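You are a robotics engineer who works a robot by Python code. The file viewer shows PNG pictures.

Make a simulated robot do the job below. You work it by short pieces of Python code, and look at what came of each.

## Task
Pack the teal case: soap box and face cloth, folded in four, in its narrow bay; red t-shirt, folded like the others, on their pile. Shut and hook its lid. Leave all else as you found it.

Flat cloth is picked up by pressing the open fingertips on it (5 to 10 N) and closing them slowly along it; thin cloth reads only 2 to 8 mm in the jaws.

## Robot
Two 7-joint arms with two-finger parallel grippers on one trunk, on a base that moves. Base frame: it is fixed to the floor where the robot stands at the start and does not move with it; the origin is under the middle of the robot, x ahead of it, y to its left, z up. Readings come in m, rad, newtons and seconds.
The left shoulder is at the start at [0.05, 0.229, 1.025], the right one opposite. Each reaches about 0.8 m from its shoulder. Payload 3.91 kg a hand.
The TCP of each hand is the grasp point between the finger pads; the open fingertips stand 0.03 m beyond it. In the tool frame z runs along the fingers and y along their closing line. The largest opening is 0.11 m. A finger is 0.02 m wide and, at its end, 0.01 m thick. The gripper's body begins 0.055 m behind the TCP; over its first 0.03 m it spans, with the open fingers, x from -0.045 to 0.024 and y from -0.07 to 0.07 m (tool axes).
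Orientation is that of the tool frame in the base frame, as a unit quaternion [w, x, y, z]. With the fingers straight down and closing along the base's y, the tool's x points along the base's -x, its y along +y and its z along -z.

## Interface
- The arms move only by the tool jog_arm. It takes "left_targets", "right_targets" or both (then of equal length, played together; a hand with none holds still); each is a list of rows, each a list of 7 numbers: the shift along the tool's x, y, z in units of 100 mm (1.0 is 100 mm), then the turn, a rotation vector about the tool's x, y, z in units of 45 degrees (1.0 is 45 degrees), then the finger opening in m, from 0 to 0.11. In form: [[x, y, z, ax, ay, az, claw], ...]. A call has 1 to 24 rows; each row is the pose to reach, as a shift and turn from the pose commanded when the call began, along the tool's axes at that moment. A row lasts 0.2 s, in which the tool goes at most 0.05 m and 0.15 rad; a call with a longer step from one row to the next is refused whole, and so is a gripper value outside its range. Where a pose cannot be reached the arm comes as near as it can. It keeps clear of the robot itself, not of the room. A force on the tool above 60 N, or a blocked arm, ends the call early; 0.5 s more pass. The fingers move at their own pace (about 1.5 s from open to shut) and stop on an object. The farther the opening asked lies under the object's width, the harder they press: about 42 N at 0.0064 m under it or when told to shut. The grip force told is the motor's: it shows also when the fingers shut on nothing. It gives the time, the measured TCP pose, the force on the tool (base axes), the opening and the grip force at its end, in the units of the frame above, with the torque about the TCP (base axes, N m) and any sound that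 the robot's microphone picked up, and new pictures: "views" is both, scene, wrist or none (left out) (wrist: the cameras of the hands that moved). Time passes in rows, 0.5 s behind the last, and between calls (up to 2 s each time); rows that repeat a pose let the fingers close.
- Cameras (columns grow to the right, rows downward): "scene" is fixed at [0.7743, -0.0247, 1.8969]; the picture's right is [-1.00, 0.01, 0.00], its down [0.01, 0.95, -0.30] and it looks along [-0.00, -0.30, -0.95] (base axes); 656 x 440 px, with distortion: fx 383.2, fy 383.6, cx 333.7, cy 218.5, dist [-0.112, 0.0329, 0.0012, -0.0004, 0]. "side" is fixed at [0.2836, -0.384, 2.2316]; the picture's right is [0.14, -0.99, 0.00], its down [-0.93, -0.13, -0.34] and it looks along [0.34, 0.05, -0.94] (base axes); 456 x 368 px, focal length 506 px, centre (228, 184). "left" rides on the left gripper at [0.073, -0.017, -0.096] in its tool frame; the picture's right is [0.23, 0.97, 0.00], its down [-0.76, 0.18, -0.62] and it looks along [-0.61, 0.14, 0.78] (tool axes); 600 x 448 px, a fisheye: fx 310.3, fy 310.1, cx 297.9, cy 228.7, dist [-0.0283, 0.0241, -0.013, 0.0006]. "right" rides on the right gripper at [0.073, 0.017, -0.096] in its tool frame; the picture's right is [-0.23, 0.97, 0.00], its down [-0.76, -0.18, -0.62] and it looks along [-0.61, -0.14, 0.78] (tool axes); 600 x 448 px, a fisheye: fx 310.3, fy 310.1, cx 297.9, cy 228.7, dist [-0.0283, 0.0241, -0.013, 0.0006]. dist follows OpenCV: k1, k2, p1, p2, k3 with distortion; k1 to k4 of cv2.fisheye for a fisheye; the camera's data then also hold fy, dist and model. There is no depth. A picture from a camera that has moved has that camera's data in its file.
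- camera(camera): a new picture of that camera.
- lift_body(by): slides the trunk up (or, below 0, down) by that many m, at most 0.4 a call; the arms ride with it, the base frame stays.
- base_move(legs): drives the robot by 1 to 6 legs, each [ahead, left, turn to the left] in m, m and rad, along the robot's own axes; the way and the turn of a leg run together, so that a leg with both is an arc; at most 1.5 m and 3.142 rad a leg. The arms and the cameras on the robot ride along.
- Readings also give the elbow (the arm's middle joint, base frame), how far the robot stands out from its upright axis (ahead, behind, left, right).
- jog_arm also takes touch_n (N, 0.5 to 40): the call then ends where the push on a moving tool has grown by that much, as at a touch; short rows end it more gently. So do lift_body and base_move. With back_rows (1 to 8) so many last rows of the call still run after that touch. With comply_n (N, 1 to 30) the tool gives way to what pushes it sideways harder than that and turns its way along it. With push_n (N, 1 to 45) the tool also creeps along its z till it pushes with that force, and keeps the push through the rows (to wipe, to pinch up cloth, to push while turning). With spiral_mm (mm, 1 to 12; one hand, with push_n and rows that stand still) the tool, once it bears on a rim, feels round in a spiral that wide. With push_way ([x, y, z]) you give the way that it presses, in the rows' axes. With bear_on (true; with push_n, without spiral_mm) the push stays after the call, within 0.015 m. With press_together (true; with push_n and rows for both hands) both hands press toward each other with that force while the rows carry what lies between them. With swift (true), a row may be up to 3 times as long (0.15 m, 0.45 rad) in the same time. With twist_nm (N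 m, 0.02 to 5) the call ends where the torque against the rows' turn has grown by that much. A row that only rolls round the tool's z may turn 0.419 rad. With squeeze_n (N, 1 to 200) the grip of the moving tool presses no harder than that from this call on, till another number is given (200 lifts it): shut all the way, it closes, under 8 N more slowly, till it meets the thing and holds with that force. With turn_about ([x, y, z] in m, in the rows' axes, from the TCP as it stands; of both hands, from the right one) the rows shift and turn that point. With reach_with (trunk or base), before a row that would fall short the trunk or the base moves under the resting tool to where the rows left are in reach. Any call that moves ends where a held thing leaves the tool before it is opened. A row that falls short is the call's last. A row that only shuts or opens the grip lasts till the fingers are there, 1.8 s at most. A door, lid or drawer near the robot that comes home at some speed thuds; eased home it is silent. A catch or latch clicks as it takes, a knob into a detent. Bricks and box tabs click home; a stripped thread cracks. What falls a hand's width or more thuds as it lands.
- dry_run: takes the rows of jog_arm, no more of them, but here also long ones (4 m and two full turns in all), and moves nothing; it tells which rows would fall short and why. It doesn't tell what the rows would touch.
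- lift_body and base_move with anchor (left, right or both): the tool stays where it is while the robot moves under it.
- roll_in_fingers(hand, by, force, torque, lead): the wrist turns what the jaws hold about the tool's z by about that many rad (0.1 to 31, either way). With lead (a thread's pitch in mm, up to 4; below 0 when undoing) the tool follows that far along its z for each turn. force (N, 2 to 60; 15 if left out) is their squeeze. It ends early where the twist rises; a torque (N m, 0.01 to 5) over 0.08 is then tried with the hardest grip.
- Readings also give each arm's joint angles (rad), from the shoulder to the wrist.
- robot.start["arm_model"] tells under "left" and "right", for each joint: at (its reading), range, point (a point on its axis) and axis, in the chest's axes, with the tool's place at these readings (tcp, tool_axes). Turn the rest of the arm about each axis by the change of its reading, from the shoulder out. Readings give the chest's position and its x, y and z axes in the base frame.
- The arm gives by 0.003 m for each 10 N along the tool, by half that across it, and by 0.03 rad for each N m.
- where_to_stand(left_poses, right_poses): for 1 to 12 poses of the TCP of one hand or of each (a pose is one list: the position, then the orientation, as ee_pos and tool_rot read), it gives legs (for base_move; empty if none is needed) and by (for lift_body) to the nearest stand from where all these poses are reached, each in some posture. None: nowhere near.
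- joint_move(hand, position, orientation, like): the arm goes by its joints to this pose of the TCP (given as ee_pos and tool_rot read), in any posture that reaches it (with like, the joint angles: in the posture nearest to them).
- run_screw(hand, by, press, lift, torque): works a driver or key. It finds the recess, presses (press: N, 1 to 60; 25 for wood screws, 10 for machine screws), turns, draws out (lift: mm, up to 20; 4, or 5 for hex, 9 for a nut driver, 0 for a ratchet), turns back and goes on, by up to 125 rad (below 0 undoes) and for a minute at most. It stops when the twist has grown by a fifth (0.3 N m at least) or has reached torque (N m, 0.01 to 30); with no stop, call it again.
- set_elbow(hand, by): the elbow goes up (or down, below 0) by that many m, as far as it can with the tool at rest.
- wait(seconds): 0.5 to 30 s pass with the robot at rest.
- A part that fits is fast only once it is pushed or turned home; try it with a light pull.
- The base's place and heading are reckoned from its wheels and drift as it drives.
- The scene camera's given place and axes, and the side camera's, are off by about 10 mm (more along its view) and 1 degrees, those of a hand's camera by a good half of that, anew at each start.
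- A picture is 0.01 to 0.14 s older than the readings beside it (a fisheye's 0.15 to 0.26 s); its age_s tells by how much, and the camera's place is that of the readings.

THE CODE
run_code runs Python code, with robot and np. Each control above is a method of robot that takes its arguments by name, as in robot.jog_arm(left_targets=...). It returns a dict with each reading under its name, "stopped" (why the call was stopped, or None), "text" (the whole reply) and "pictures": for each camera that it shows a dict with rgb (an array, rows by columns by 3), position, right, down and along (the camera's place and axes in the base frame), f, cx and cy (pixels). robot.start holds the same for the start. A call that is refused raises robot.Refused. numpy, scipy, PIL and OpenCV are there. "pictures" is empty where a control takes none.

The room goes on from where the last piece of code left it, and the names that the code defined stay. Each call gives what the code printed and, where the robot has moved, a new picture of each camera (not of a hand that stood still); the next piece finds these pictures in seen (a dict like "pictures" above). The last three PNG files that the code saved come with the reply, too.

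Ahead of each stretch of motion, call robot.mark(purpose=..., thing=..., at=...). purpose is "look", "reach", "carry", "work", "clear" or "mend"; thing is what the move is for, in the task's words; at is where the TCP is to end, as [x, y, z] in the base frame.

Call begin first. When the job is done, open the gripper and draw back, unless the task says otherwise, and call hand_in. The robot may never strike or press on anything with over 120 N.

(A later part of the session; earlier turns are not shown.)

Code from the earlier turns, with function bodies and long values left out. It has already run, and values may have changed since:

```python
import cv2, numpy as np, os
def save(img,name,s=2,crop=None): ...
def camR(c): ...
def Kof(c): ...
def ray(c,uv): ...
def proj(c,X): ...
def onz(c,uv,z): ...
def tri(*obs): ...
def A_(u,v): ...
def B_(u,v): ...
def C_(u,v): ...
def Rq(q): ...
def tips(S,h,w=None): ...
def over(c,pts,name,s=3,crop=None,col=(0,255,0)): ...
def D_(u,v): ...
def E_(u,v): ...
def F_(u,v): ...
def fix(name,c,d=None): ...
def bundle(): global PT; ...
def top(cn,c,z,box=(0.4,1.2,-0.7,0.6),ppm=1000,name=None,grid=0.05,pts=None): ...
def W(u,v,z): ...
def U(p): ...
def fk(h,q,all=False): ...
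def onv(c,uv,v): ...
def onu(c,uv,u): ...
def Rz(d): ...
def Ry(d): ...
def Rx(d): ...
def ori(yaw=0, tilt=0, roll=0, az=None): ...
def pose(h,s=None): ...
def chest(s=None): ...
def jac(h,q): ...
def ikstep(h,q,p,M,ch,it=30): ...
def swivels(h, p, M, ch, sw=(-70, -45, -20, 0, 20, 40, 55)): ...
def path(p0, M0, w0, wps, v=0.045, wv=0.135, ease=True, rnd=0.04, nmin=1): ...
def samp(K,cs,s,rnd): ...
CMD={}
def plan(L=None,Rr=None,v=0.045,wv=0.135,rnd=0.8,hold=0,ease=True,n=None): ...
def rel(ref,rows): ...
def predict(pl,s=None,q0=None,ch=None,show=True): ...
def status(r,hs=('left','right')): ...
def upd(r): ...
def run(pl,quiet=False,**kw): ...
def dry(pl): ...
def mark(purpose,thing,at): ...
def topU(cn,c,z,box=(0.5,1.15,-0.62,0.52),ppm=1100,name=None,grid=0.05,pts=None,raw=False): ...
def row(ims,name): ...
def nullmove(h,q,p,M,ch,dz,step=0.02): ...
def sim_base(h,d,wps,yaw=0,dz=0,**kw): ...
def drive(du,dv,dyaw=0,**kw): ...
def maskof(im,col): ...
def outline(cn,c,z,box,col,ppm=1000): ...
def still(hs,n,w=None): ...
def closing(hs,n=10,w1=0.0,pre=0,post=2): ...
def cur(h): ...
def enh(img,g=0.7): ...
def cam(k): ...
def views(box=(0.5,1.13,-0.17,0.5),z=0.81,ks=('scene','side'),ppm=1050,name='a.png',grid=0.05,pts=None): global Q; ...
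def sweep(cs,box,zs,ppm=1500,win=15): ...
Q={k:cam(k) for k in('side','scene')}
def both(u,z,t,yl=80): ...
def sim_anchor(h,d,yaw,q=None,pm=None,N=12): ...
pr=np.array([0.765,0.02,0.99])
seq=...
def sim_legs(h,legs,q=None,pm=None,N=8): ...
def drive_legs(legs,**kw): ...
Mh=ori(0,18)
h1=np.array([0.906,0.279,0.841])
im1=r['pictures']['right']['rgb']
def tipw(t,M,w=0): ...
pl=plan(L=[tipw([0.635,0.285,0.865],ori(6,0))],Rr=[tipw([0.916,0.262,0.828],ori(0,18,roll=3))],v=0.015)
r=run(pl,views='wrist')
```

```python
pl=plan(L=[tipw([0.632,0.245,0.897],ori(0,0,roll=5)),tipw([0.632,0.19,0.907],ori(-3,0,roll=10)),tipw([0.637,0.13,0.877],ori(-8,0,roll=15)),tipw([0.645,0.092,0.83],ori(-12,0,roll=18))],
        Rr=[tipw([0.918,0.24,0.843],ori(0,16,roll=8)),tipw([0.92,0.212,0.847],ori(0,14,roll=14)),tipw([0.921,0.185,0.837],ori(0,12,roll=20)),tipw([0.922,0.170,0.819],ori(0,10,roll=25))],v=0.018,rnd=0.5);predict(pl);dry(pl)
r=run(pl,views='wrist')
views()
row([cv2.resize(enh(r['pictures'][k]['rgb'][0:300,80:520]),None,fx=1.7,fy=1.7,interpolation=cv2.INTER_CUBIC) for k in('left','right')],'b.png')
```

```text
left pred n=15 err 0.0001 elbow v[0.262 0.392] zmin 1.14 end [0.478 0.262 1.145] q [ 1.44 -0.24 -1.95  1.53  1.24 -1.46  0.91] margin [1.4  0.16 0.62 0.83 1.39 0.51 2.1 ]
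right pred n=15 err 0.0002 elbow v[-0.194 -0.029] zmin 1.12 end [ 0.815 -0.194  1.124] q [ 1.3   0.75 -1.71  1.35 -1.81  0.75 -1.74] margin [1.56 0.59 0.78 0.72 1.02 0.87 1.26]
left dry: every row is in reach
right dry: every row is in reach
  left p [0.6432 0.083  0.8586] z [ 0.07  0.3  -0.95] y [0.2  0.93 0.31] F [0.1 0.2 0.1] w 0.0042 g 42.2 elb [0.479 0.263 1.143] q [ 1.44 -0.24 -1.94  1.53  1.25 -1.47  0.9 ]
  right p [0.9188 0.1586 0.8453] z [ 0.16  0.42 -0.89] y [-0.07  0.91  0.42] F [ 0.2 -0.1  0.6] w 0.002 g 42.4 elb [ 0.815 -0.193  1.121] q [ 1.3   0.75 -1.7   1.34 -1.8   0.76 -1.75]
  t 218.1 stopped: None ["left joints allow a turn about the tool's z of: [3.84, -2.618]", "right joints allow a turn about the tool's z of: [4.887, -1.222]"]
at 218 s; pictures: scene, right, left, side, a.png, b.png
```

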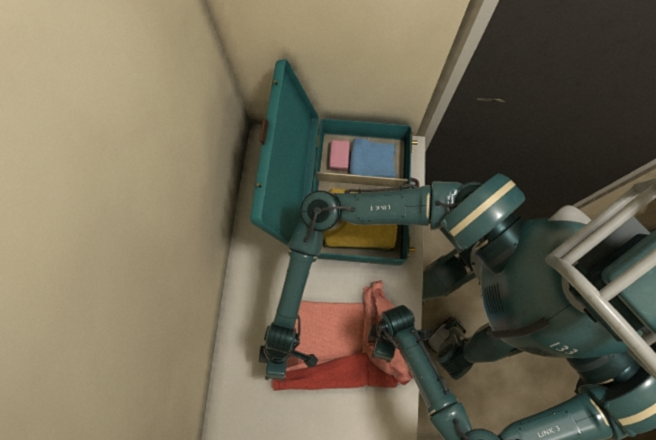

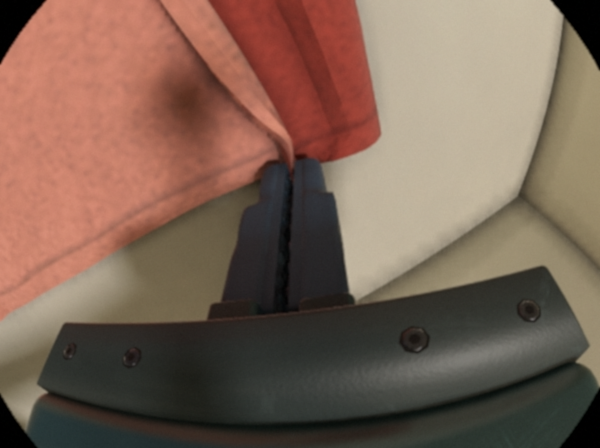

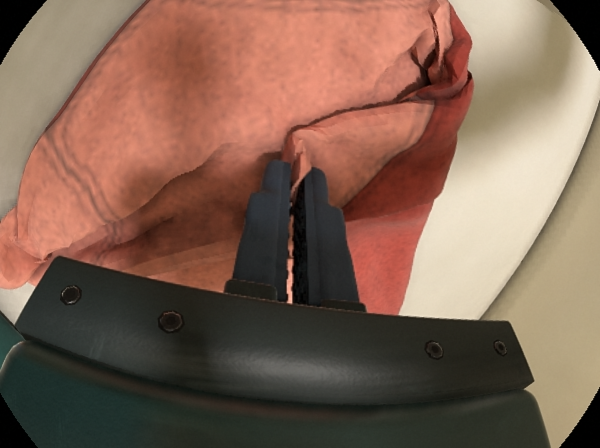

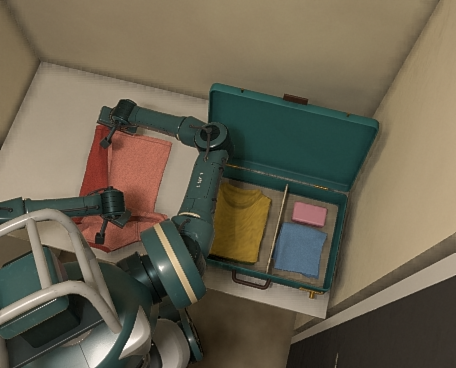

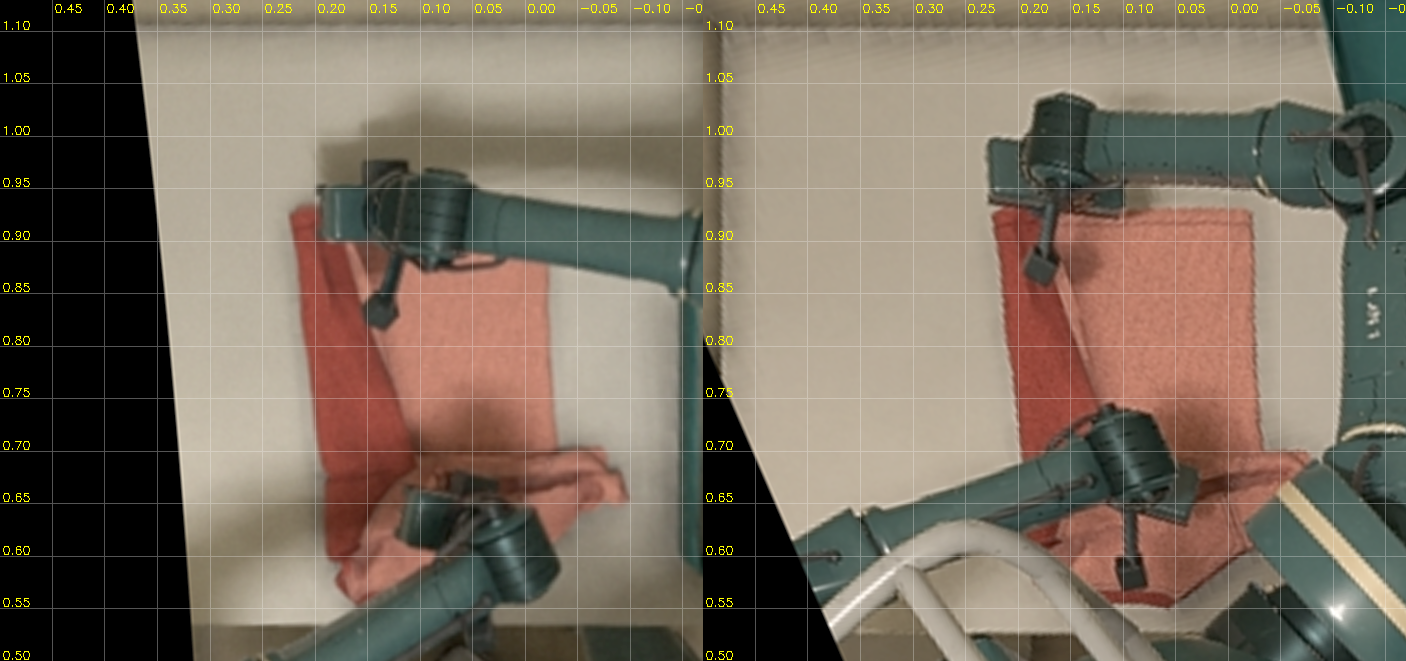

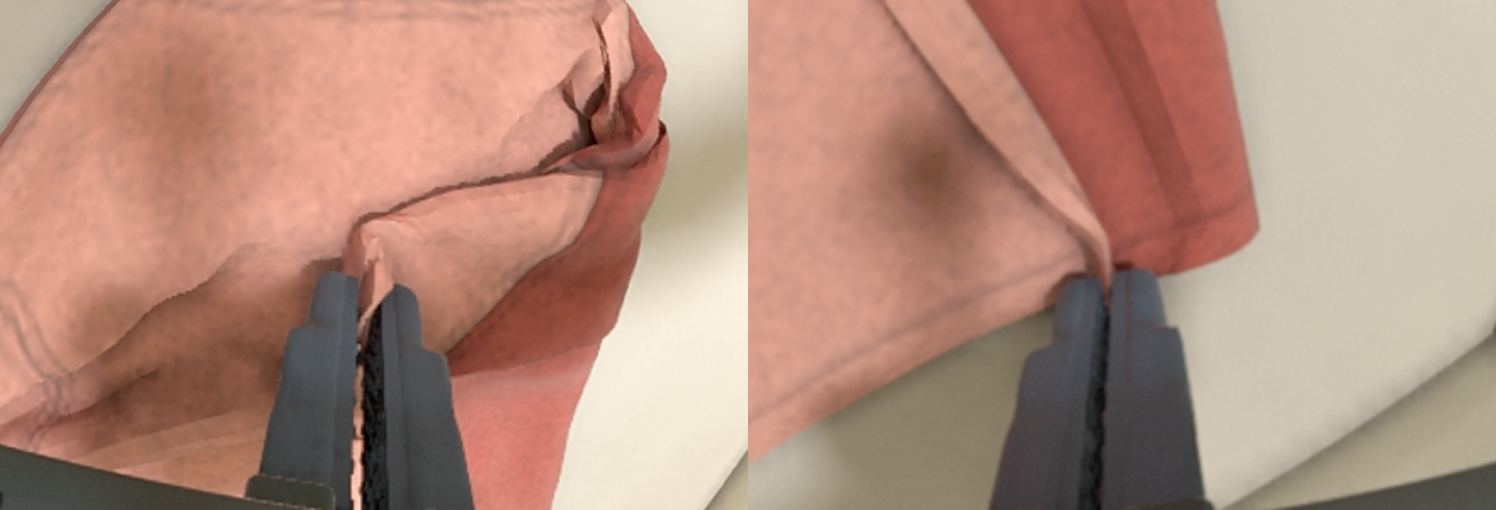

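```python
pL,ML,_=cur('left');pR,MR,_=cur('right')
mark('clear','red t-shirt',[0.64,0.10,0.97])
r=run(plan(L=[(pL+[0,-0.004,0.002],ML,0.032)],Rr=[(pR+[0,-0.004,0.002],MR,0.032)],n=3,ease=False),quiet=True)
pl=plan(L=[(pL+[0,-0.012,0.05],ML,0.036),([0.64,0.10,0.97],ori(0,0),0.04)],Rr=[(pR+[0,-0.018,0.05],MR,0.036),([0.88,0.05,0.98],ori(0,5),0.036)],v=0.035);predict(pl)
r=run(pl,views='wrist')
views(ks=('left','scene'),z=0.808)
save(enh(Q['left']['rgb']),'b.png',3,(60,0,500,300))
```

```text
left pred n=7 err 0.0002 elbow v[0.261 0.326] zmin 1.15 end [0.442 0.326 1.175] q [ 1.53 -0.01 -1.62  1.66  1.53 -1.52  0.92] margin [1.43 0.15 0.65 0.85 1.34 0.46 2.08]
right pred n=7 err 0.0002 elbow v[-0.246 -0.206] zmin 1.13 end [ 0.819 -0.246  1.198] q [ 1.64  0.94 -1.72  1.69 -1.63  1.47 -1.64] margin [1.33 1.2  0.85 0.82 1.05 0.54 1.27]
  left p [0.64   0.0992 0.9703] z [ 0.  0. -1.] y [0. 1. 0.] F [ 0.2 -0.3  0.3] w 0.0392 g 0.0 elb [0.443 0.326 1.18 ] q [ 1.54 -0.   -1.64  1.66  1.53 -1.51  0.92]
  right p [0.8817 0.0505 0.9804] z [ 0.09 -0.   -1.  ] y [-0.  1. -0.] F [0.2 0.2 0.3] w 0.0359 g 0.0 elb [ 0.819 -0.244  1.201] q [ 1.64  0.94 -1.73  1.68 -1.63  1.46 -1.65]
  t 221.1 stopped: None ["left joints allow a turn about the tool's z of: [3.84, -2.094]", "right joints allow a turn about the tool's z of: [4.538, -1.222]"]
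at 221 s; pictures: scene, right, left, side, a.png, b.png
```

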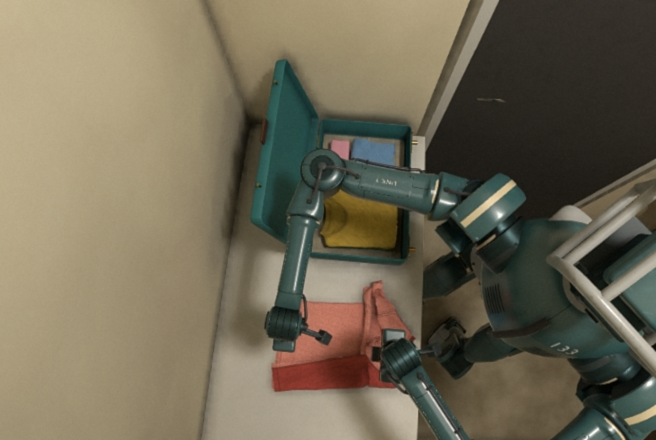

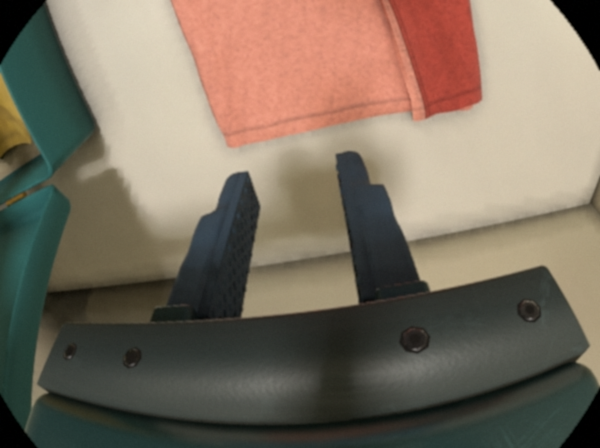

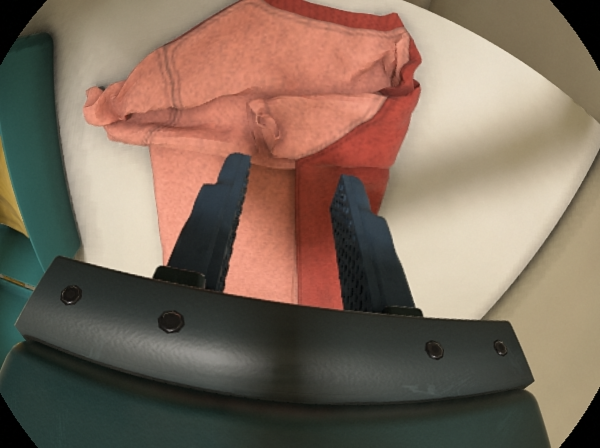

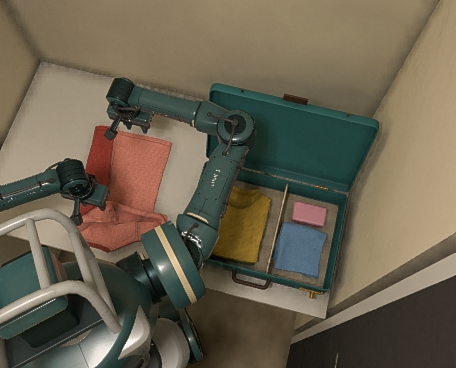

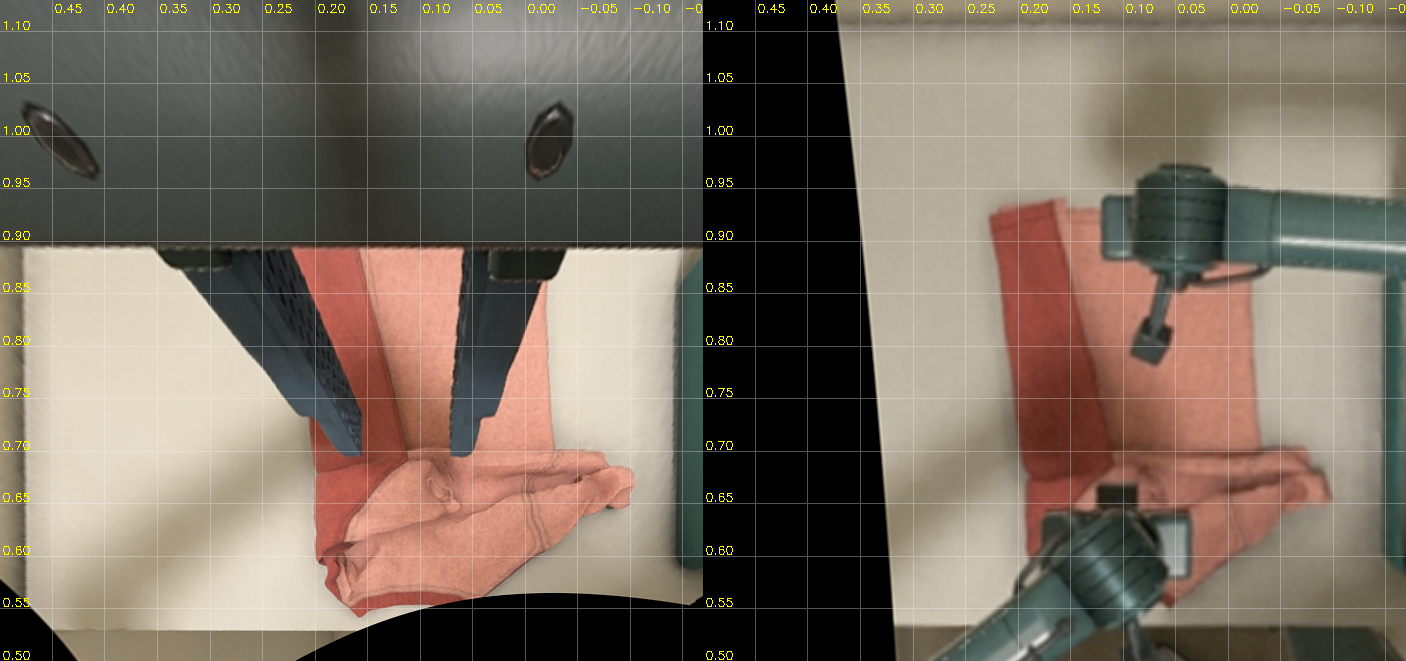

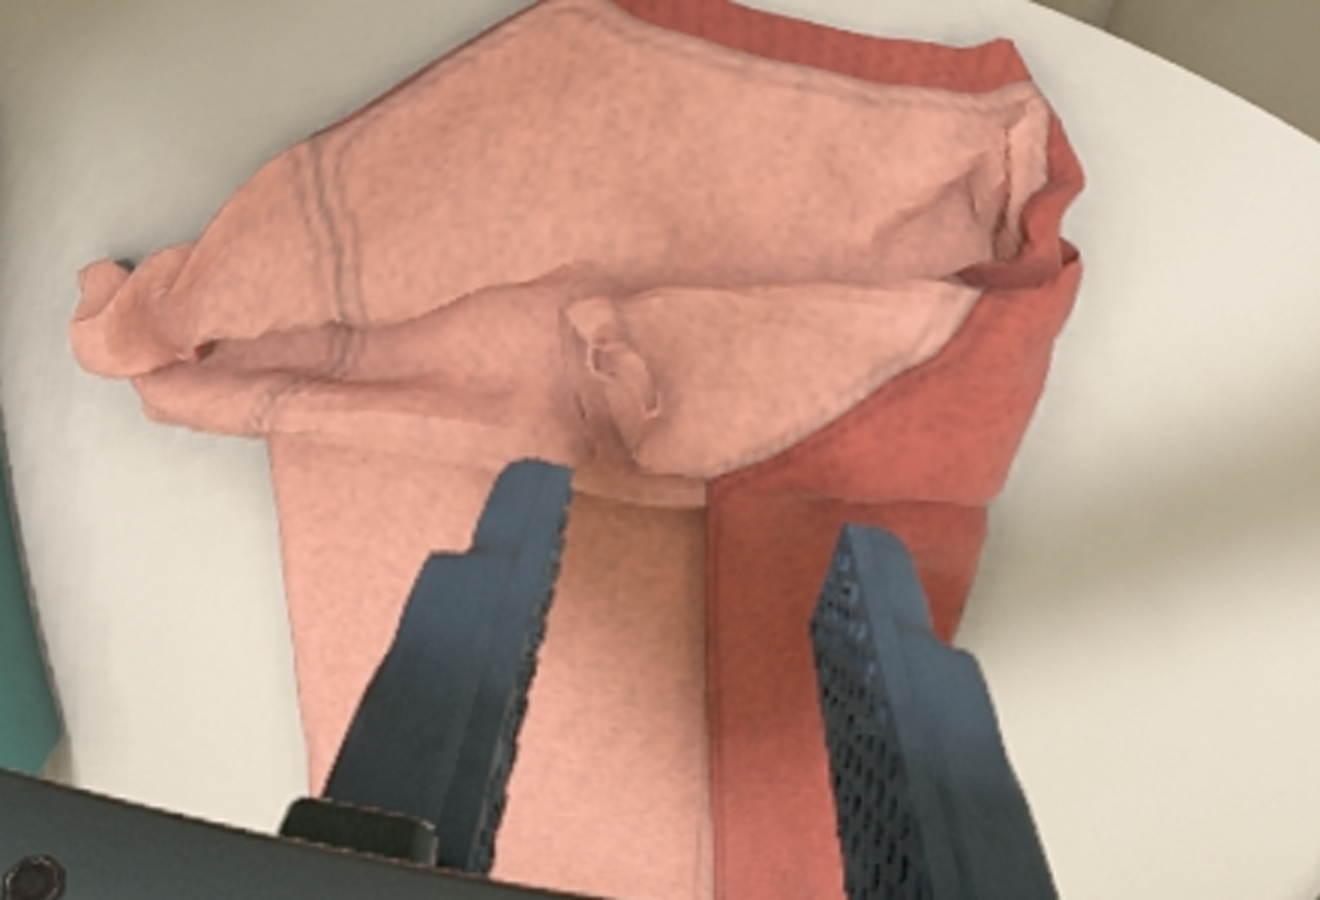

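```python
legs=[(0.0,-0.03,-22)]
qR,c=sim_legs('right',legs)
M9=ori(-90,0)
seq('right',qR,cur('right'),[([0.91,-0.012,0.835],ori(0,12),0),([0.91,0.05,0.88],ori(0,12),0),([0.91,0.125,0.845],ori(0,12,roll=-25),0)],c)
sim_base('left',[0,-0.03],[([0.668,-0.08,0.90],M9,0),([0.668,-0.08,0.835],M9,0)],yaw=-22)
sim_base('left',[0,-0.03],[([0.668,-0.08,0.90],M9,0),([0.668,-0.08,0.835],M9,0),([0.66,0.02,0.93],M9,0),([0.66,0.135,0.86],ori(-90,18),0)],yaw=-22)
```

```text
right anchor err 0.0000 elbow v[-0.245 -0.227] [ 0.75  -0.227  1.194] [ 1.59  0.2  -1.68  1.09 -1.59  1.46 -1.88]
right pred n=11 err 0.0747 elbow v[-0.261 -0.076] zmin 1.11 end [ 0.651 -0.078  1.105] q [ 1.32 -0.3  -1.91  0.25 -1.79  1.51 -2.03] margin [1.42 0.11 0.66 0.22 1.06 0.49 0.88]
left pred n=12 err 0.0001 elbow v[0.193 0.219] zmin 1.12 end [0.58  0.193 1.115] q [ 1.34 -0.09 -1.88  1.53  1.34 -1.28 -0.24] margin [1.44 0.31 0.69 0.85 1.34 0.51 2.19]
left pred n=18 err 0.0001 elbow v[0.200 0.388] zmin 1.13 end [0.449 0.388 1.13 ] q [ 1.34  0.69 -1.77  1.81  1.56 -1.07 -0.86] margin [1.44 0.33 0.71 0.63 1.31 0.51 2.15]
at 221 s; pictures: none, as the robot has not moved
```

```python
legs=[(0.012,-0.02,-15)]
qR,c=sim_legs('right',legs)
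seq('right',qR,cur('right'),[([0.91,-0.012,0.835],ori(0,12),0),([0.91,0.05,0.88],ori(0,14),0),([0.91,0.12,0.845],ori(0,16,roll=-18),0)],c)
sim_base('left',[0.012,-0.02],[([0.668,-0.08,0.90],M9,0),([0.668,-0.08,0.835],M9,0)],yaw=-15)
sim_base('left',[0.012,-0.02],[([0.668,-0.08,0.90],M9,0),([0.668,-0.08,0.835],M9,0),([0.66,0.02,0.93],M9,0),([0.66,0.135,0.86],ori(-90,18),0)],yaw=-15)
```

```text
right anchor err 0.0000 elbow v[-0.245 -0.241] [ 0.792 -0.241  1.199] [ 1.61  0.45 -1.7   1.37 -1.6   1.45 -1.74]
right pred n=10 err 0.0001 elbow v[-0.272 -0.049] zmin 1.11 end [ 0.683 -0.049  1.105] q [ 1.3  -0.27 -1.88  0.21 -1.81  1.4  -2.02] margin [1.4  0.13 0.69 0.17 0.99 0.61 0.98]
left pred n=13 err 0.0001 elbow v[0.188 0.256] zmin 1.11 end [0.565 0.188 1.113] q [ 1.33 -0.24 -1.89  1.45  1.36 -1.29 -0.3 ] margin [1.44 0.17 0.67 0.86 1.34 0.51 2.19]
left pred n=19 err 0.0001 elbow v[0.196 0.384] zmin 1.12 end [0.442 0.384 1.123] q [ 1.34  0.53 -1.76  1.75  1.56 -1.1  -0.88] margin [1.44 0.18 0.7  0.69 1.3  0.51 2.13]
at 221 s; pictures: none, as the robot has not moved
```

```python
mark('reach','red t-shirt',[0.668,-0.08,0.835])
r=drive_legs([(0.016,-0.018,-14)],anchor='right')
pl=plan(L=[([0.668,-0.072,0.925],M9,0.065)],Rr=[([0.895,-0.01,0.915],ori(0,12),0.036)]);predict(pl);dry(pl)
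r=run(pl,views='wrist')
row([enh(topU('left',r['pictures']['left'],0.806,(0.58,0.76,-0.15,0.03),3600,grid=0.02)),enh(topU('right',r['pictures']['right'],0.803,(0.82,1.0,-0.09,0.09),3600,grid=0.02))],'a.png')
```

```text
base [ 0.335 -0.088  1.191] head 28.9 None
left pred n=11 err 0.0001 elbow v[0.208 0.264] zmin 1.16 end [0.568 0.208 1.16 ] q [ 1.48 -0.2  -1.74  1.58  1.48 -1.43 -0.27] margin [1.43 0.2  0.83 0.85 1.34 0.5  2.14]
right pred n=11 err 0.0001 elbow v[-0.296 -0.242] zmin 1.17 end [ 0.798 -0.296  1.174] q [ 1.52  0.67 -1.78  1.59 -1.83  1.31 -1.65] margin [1.37 0.9  0.78 0.92 1.03 0.55 1.29]
left dry: every row is in reach
right dry: every row is in reach
  left p [ 0.6678 -0.0717  0.9248] z [-0.    0.01 -1.  ] y [ 1.  0. -0.] F [ 0.  -0.1  0.4] w 0.064 g 0.0 elb [0.569 0.208 1.158] q [ 1.47 -0.21 -1.73  1.58  1.47 -1.44 -0.27]
  right p [ 0.8947 -0.01    0.9151] z [ 0.21  0.   -0.98] y [-0.  1.  0.] F [ 0.3 -0.2  0.6] w 0.0359 g 0.1 elb [ 0.798 -0.297  1.173] q [ 1.52  0.67 -1.78  1.6  -1.84  1.31 -1.65]
  t 226.6 stopped: None ["left joints allow a turn about the tool's z of: [2.618, -3.316]", "right joints allow a turn about the tool's z of: [4.712, -1.396]"]
at 227 s; pictures: scene, right, left, side, a.png
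```

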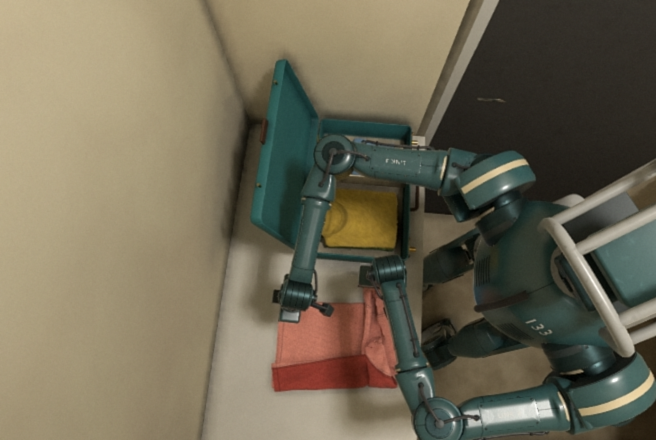

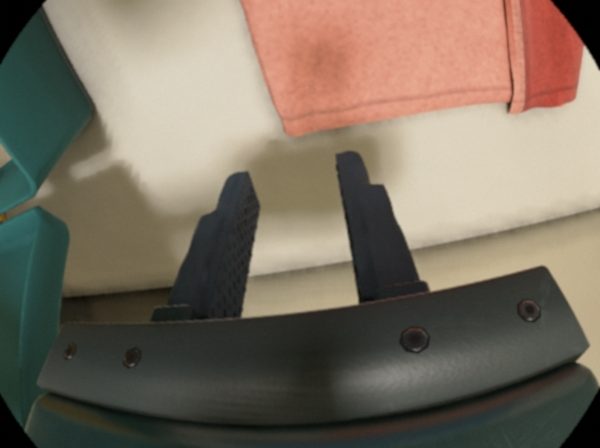

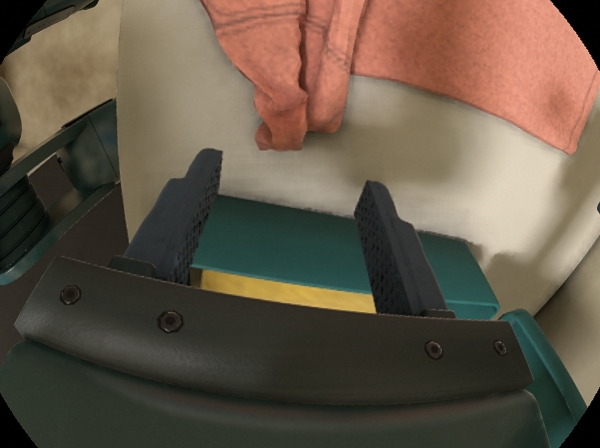

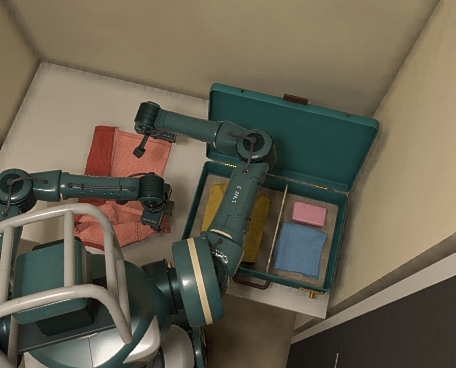

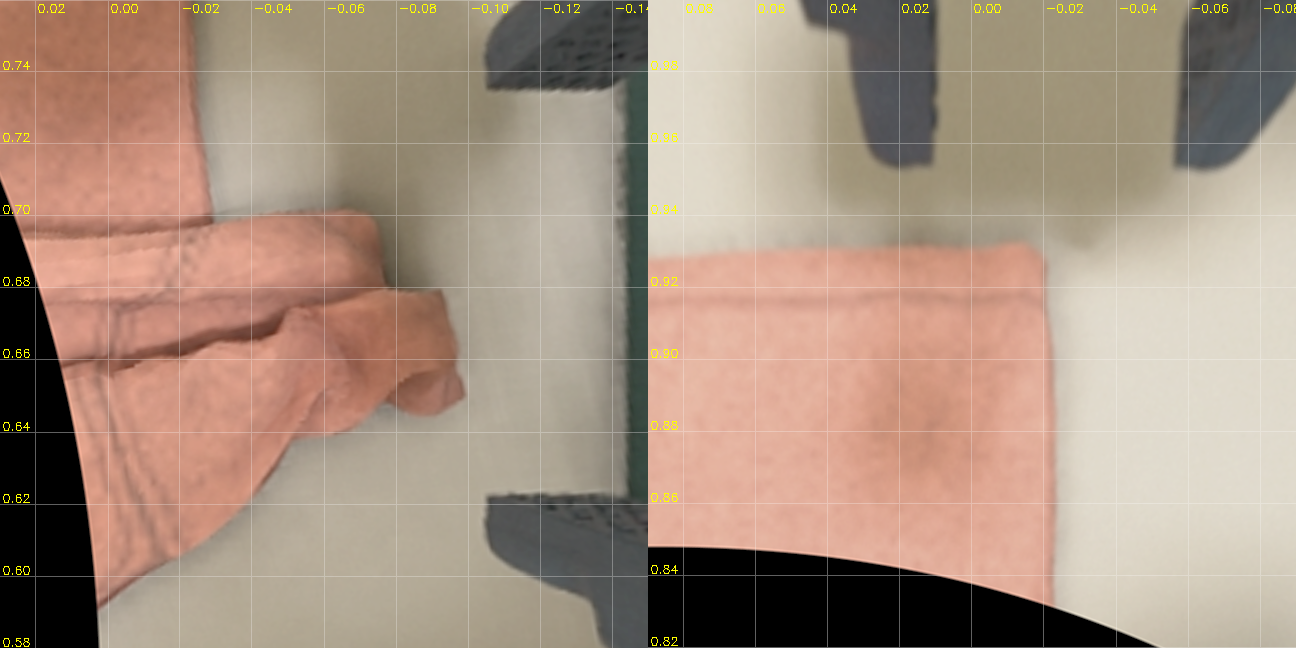

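```python
Mh=ori(0,12)
r=run(plan(L=[([0.669,-0.072,0.839],M9,0.072)],Rr=[([0.906,-0.011,0.839],Mh,0.036)],v=0.028),quiet=True)
r=run(still(('left','right'),6),push_n=4)
r=run(closing(('left','right'),n=2,post=0),push_n=4,views='wrist')
```

```text
left p [ 0.6691 -0.0719  0.8331] z [ 0.  0. -1.] y [1. 0. 0.] F [-0.7  0.9  4. ] w 0.0717 g 0.1 elb [0.562 0.195 1.111] q [ 1.32 -0.24 -1.89  1.45  1.35 -1.29 -0.31]
  right p [ 0.9077 -0.0109  0.8327] z [ 0.21  0.   -0.98] y [-0.  1.  0.] F [-0.1 -0.7  3.8] w 0.0359 g 0.0 elb [ 0.794 -0.28   1.132] q [ 1.37  0.6  -1.82  1.42 -1.92  1.15 -1.68]
  t 229.5 stopped: None ["left joints allow a turn about the tool's z of: [2.618, -3.665]", "right joints allow a turn about the tool's z of: [4.887, -1.396]"]
  left p [ 0.6684 -0.0722  0.8332] z [ 0. -0. -1.] y [1. 0. 0.] F [ 0.4 -0.3  2.9] w 0.0068 g 9.9 elb [0.562 0.196 1.11 ] q [ 1.32 -0.23 -1.89  1.46  1.34 -1.29 -0.3 ]
  right p [ 0.9073 -0.011   0.8328] z [ 0.21  0.01 -0.98] y [-0.  1.  0.] F [0.4 0.4 5. ] w 0.0033 g 42.5 elb [ 0.794 -0.281  1.132] q [ 1.37  0.61 -1.82  1.43 -1.93  1.15 -1.68]
  t 235.5 stopped: None ["left joints allow a turn about the tool's z of: [2.618, -3.665]", "right joints allow a turn about the tool's z of: [4.887, -1.396]"]
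at 236 s; pictures: scene, right, left, side
```

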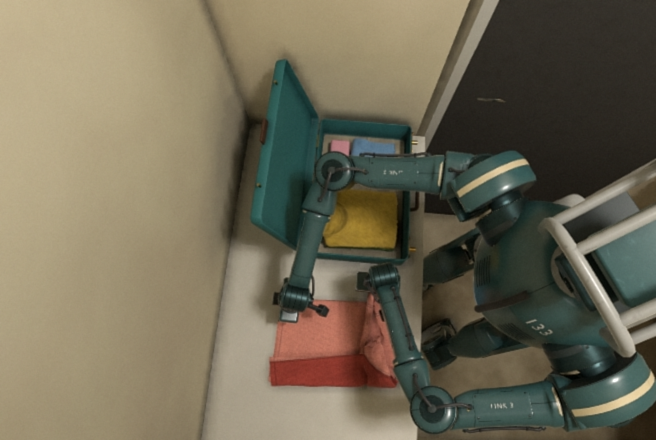

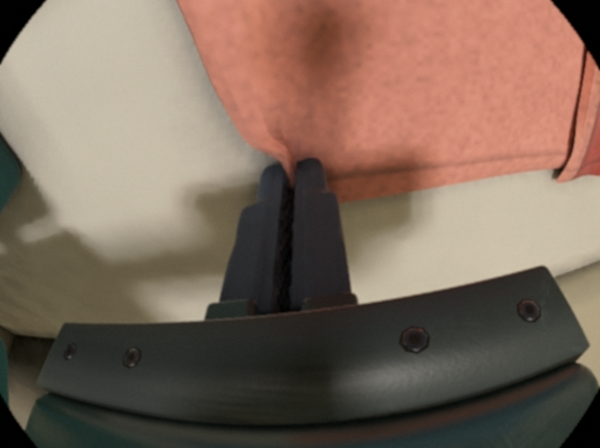

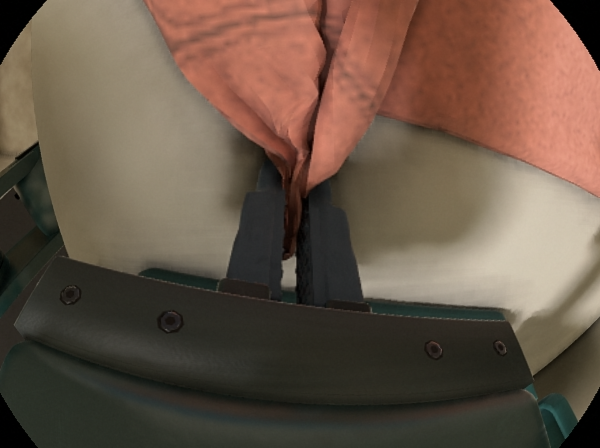

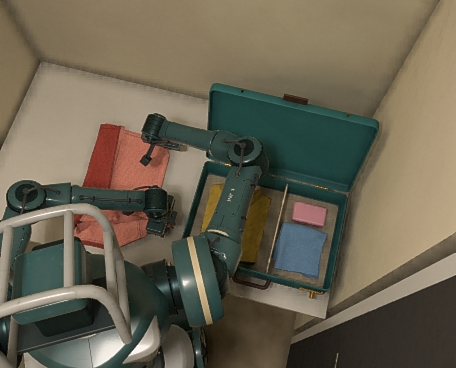

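```python
views(box=(0.5,1.0,-0.14,0.28),z=0.806,ppm=1600,grid=0.02)
m=outline('scene',Q['scene'],0.806,(0.5,1.0,-0.14,0.28),'red')
for u in(0.92,0.85,0.78,0.70,0.62):
    i=np.nonzero(m[int((1.0-u)*1000)])[0];print(u,0.28-i.min()/1000,0.28-(i.max()+1)/1000)
```

```text
0.92 0.21300000000000002 0.04200000000000004
0.85 0.20600000000000002 -0.003999999999999948
0.78 0.201 -0.030999999999999972
0.7 0.196 -0.033999999999999975
0.62 0.19100000000000003 0.06600000000000003
at 236 s; pictures: a.png
```

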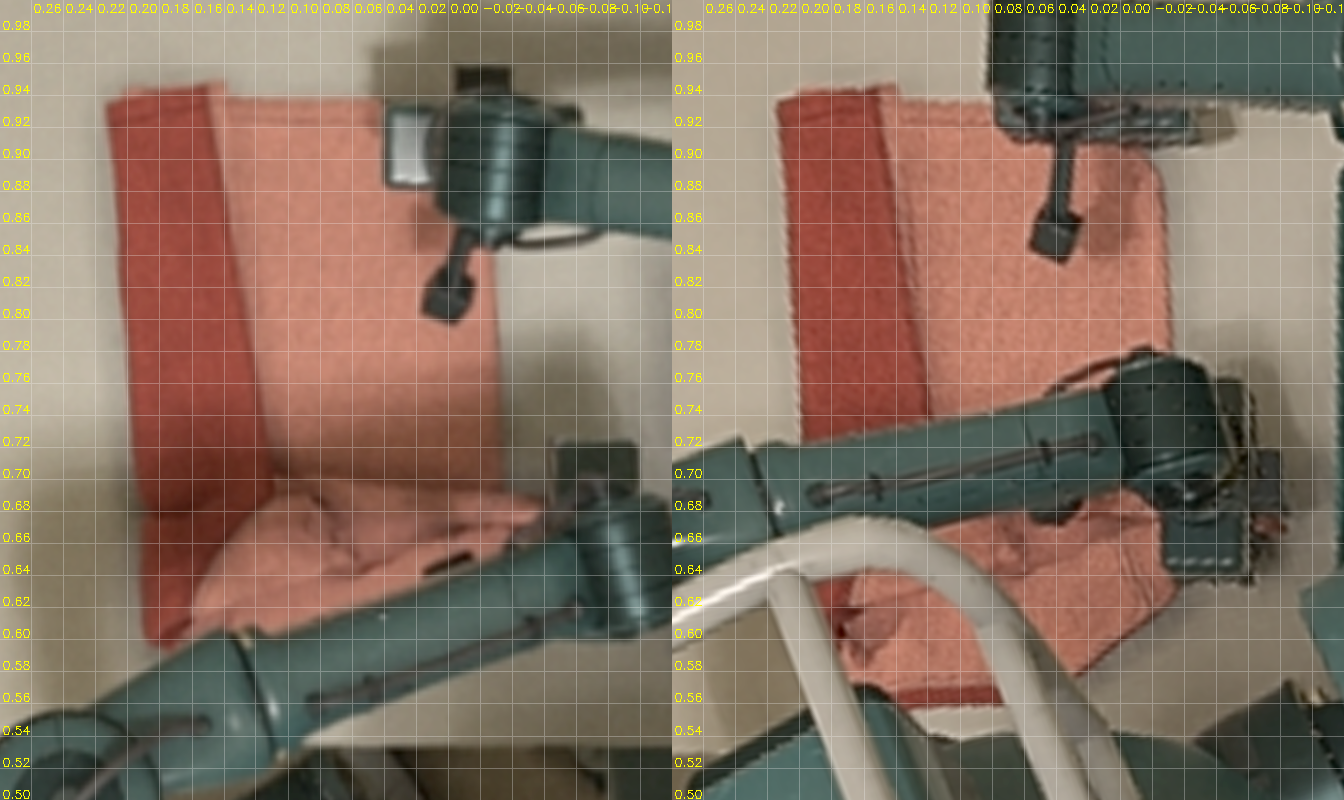

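```python
mark('work','red t-shirt',[0.662,0.113,0.865])
pl=plan(L=[tipw([0.666,-0.058,0.845],ori(-90,0)),tipw([0.662,-0.02,0.88],ori(-90,5)),tipw([0.66,0.025,0.89],ori(-90,10)),tipw([0.66,0.075,0.872],ori(-90,15)),tipw([0.662,0.106,0.836],ori(-90,20))],
        Rr=[tipw([0.915,-0.004,0.825],ori(0,12,roll=-2)),tipw([0.916,0.018,0.842],ori(0,13,roll=-6)),tipw([0.916,0.045,0.846],ori(0,14,roll=-11)),tipw([0.915,0.072,0.837],ori(0,15,roll=-16)),tipw([0.914,0.089,0.819],ori(0,15,roll=-20))],v=0.018,rnd=0.5);predict(pl);dry(pl)
r=run(pl,views='wrist')
views(box=(0.5,1.0,-0.14,0.28),z=0.808,ppm=1600,grid=0.02)
```

```text
left pred n=16 err 0.0002 elbow v[0.200 0.378] zmin 1.11 end [0.446 0.378 1.113] q [ 1.3   0.48 -1.72  1.74  1.55 -1.11 -0.86] margin [1.52 0.18 0.68 0.69 1.31 0.66 2.15]
right pred n=16 err 0.0002 elbow v[-0.278 -0.090] zmin 1.12 end [ 0.735 -0.09   1.118] q [ 1.35 -0.05 -1.86  0.62 -1.83  1.48 -1.83] margin [1.52 0.35 0.7  0.58 0.94 0.53 1.17]
left dry: every row is in reach
right dry: every row is in reach
  left p [0.6637 0.1167 0.8656] z [-0.   -0.34 -0.94] y [ 1. -0. -0.] F [-0.  -0.5  0.4] w 0.0068 g 9.4 elb [0.447 0.377 1.11 ] q [ 1.29  0.48 -1.69  1.74  1.54 -1.14 -0.86]
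  right p [0.9071 0.0995 0.8469] z [ 0.24 -0.35 -0.91] y [ 0.09  0.94 -0.33] F [0.5 0.2 0.3] w 0.0033 g 41.8 elb [ 0.734 -0.089  1.117] q [ 1.35 -0.05 -1.86  0.6  -1.83  1.48 -1.84]
  t 239.4 stopped: None ["left joints allow a turn about the tool's z of: [2.094, -3.84]", "right joints allow a turn about the tool's z of: [4.887, -1.047]"]
at 239 s; pictures: scene, right, left, side, a.png
```

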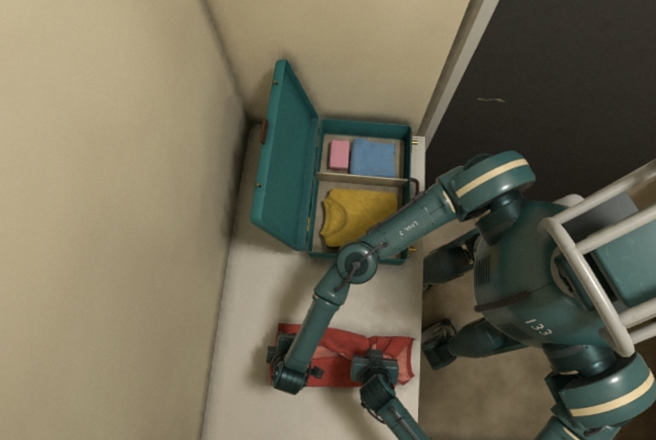

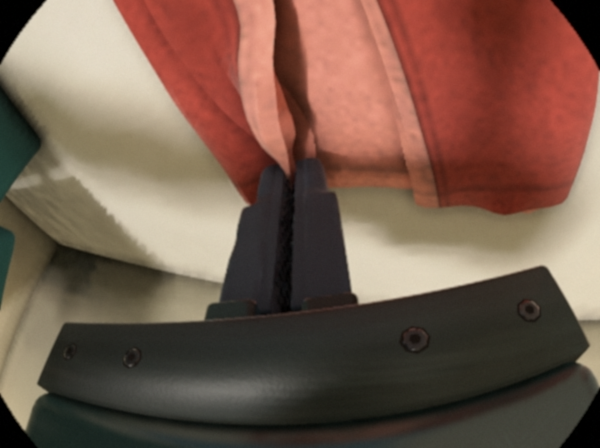

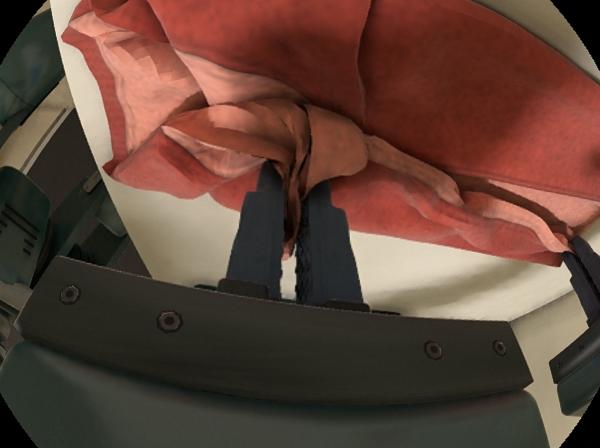

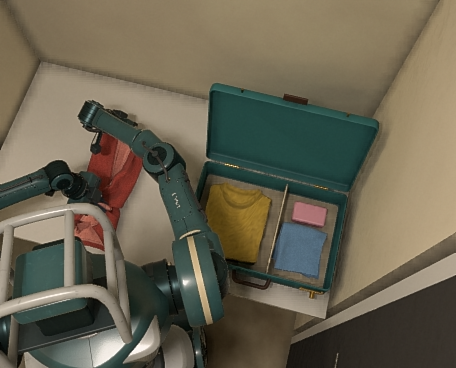

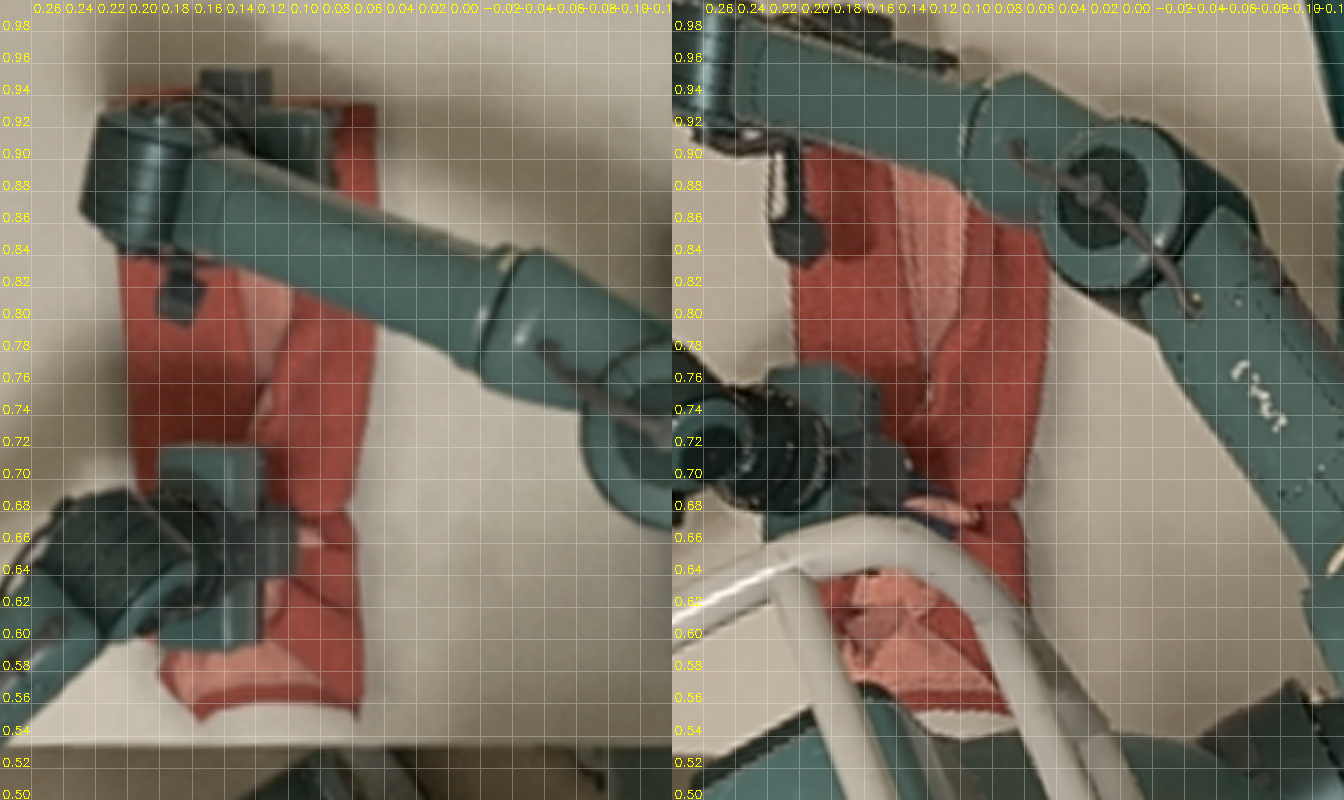

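```python
mark('work','red t-shirt',[0.672,0.06,0.862])
pl=plan(L=[tipw([0.663,0.075,0.862],ori(-78,12)),tipw([0.666,0.04,0.862],ori(-58,6)),tipw([0.672,0.058,0.833],ori(-35,0))],
        Rr=[tipw([0.914,0.084,0.824],ori(0,15,roll=-20)),tipw([0.914,0.078,0.824],ori(0,15,roll=-20)),tipw([0.914,0.081,0.819],ori(0,15,roll=-20))],v=0.015,wv=0.1,rnd=0.5);predict(pl)
r=run(pl,views='wrist')
views(box=(0.5,1.0,-0.14,0.28),z=0.808,ppm=1600,grid=0.02)
```

```text
left pred n=12 err 0.0001 elbow v[0.307 0.376] zmin 1.11 end [0.516 0.307 1.115] q [ 1.34  0.16 -1.76  1.69  1.31 -1.38  0.47] margin [1.58 0.56 0.8  0.68 1.35 0.63 2.23]
right pred n=12 err 0.0000 elbow v[-0.106 -0.092] zmin 1.12 end [ 0.744 -0.102  1.12 ] q [ 1.36 -0.   -1.86  0.69 -1.84  1.48 -1.8 ] margin [1.6  0.36 0.7  0.6  1.02 0.52 1.18]
  left p [0.6734 0.0578 0.8641] z [-0.  0. -1.] y [0.57 0.82 0.  ] F [-0.1 -0.2  0.6] w 0.0068 g 9.5 elb [0.518 0.306 1.12 ] q [ 1.35  0.15 -1.78  1.68  1.33 -1.37  0.46]
  right p [0.9072 0.0913 0.8469] z [ 0.24 -0.35 -0.91] y [ 0.09  0.94 -0.33] F [0.1 0.  0.6] w 0.0033 g 41.7 elb [ 0.743 -0.1    1.12 ] q [ 1.36 -0.01 -1.86  0.68 -1.84  1.49 -1.81]
  t 242.3 stopped: None ["left joints allow a turn about the tool's z of: [3.491, -2.618]", "right joints allow a turn about the tool's z of: [4.887, -1.222]"]
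at 243 s; pictures: scene, right, left, side, a.png
```

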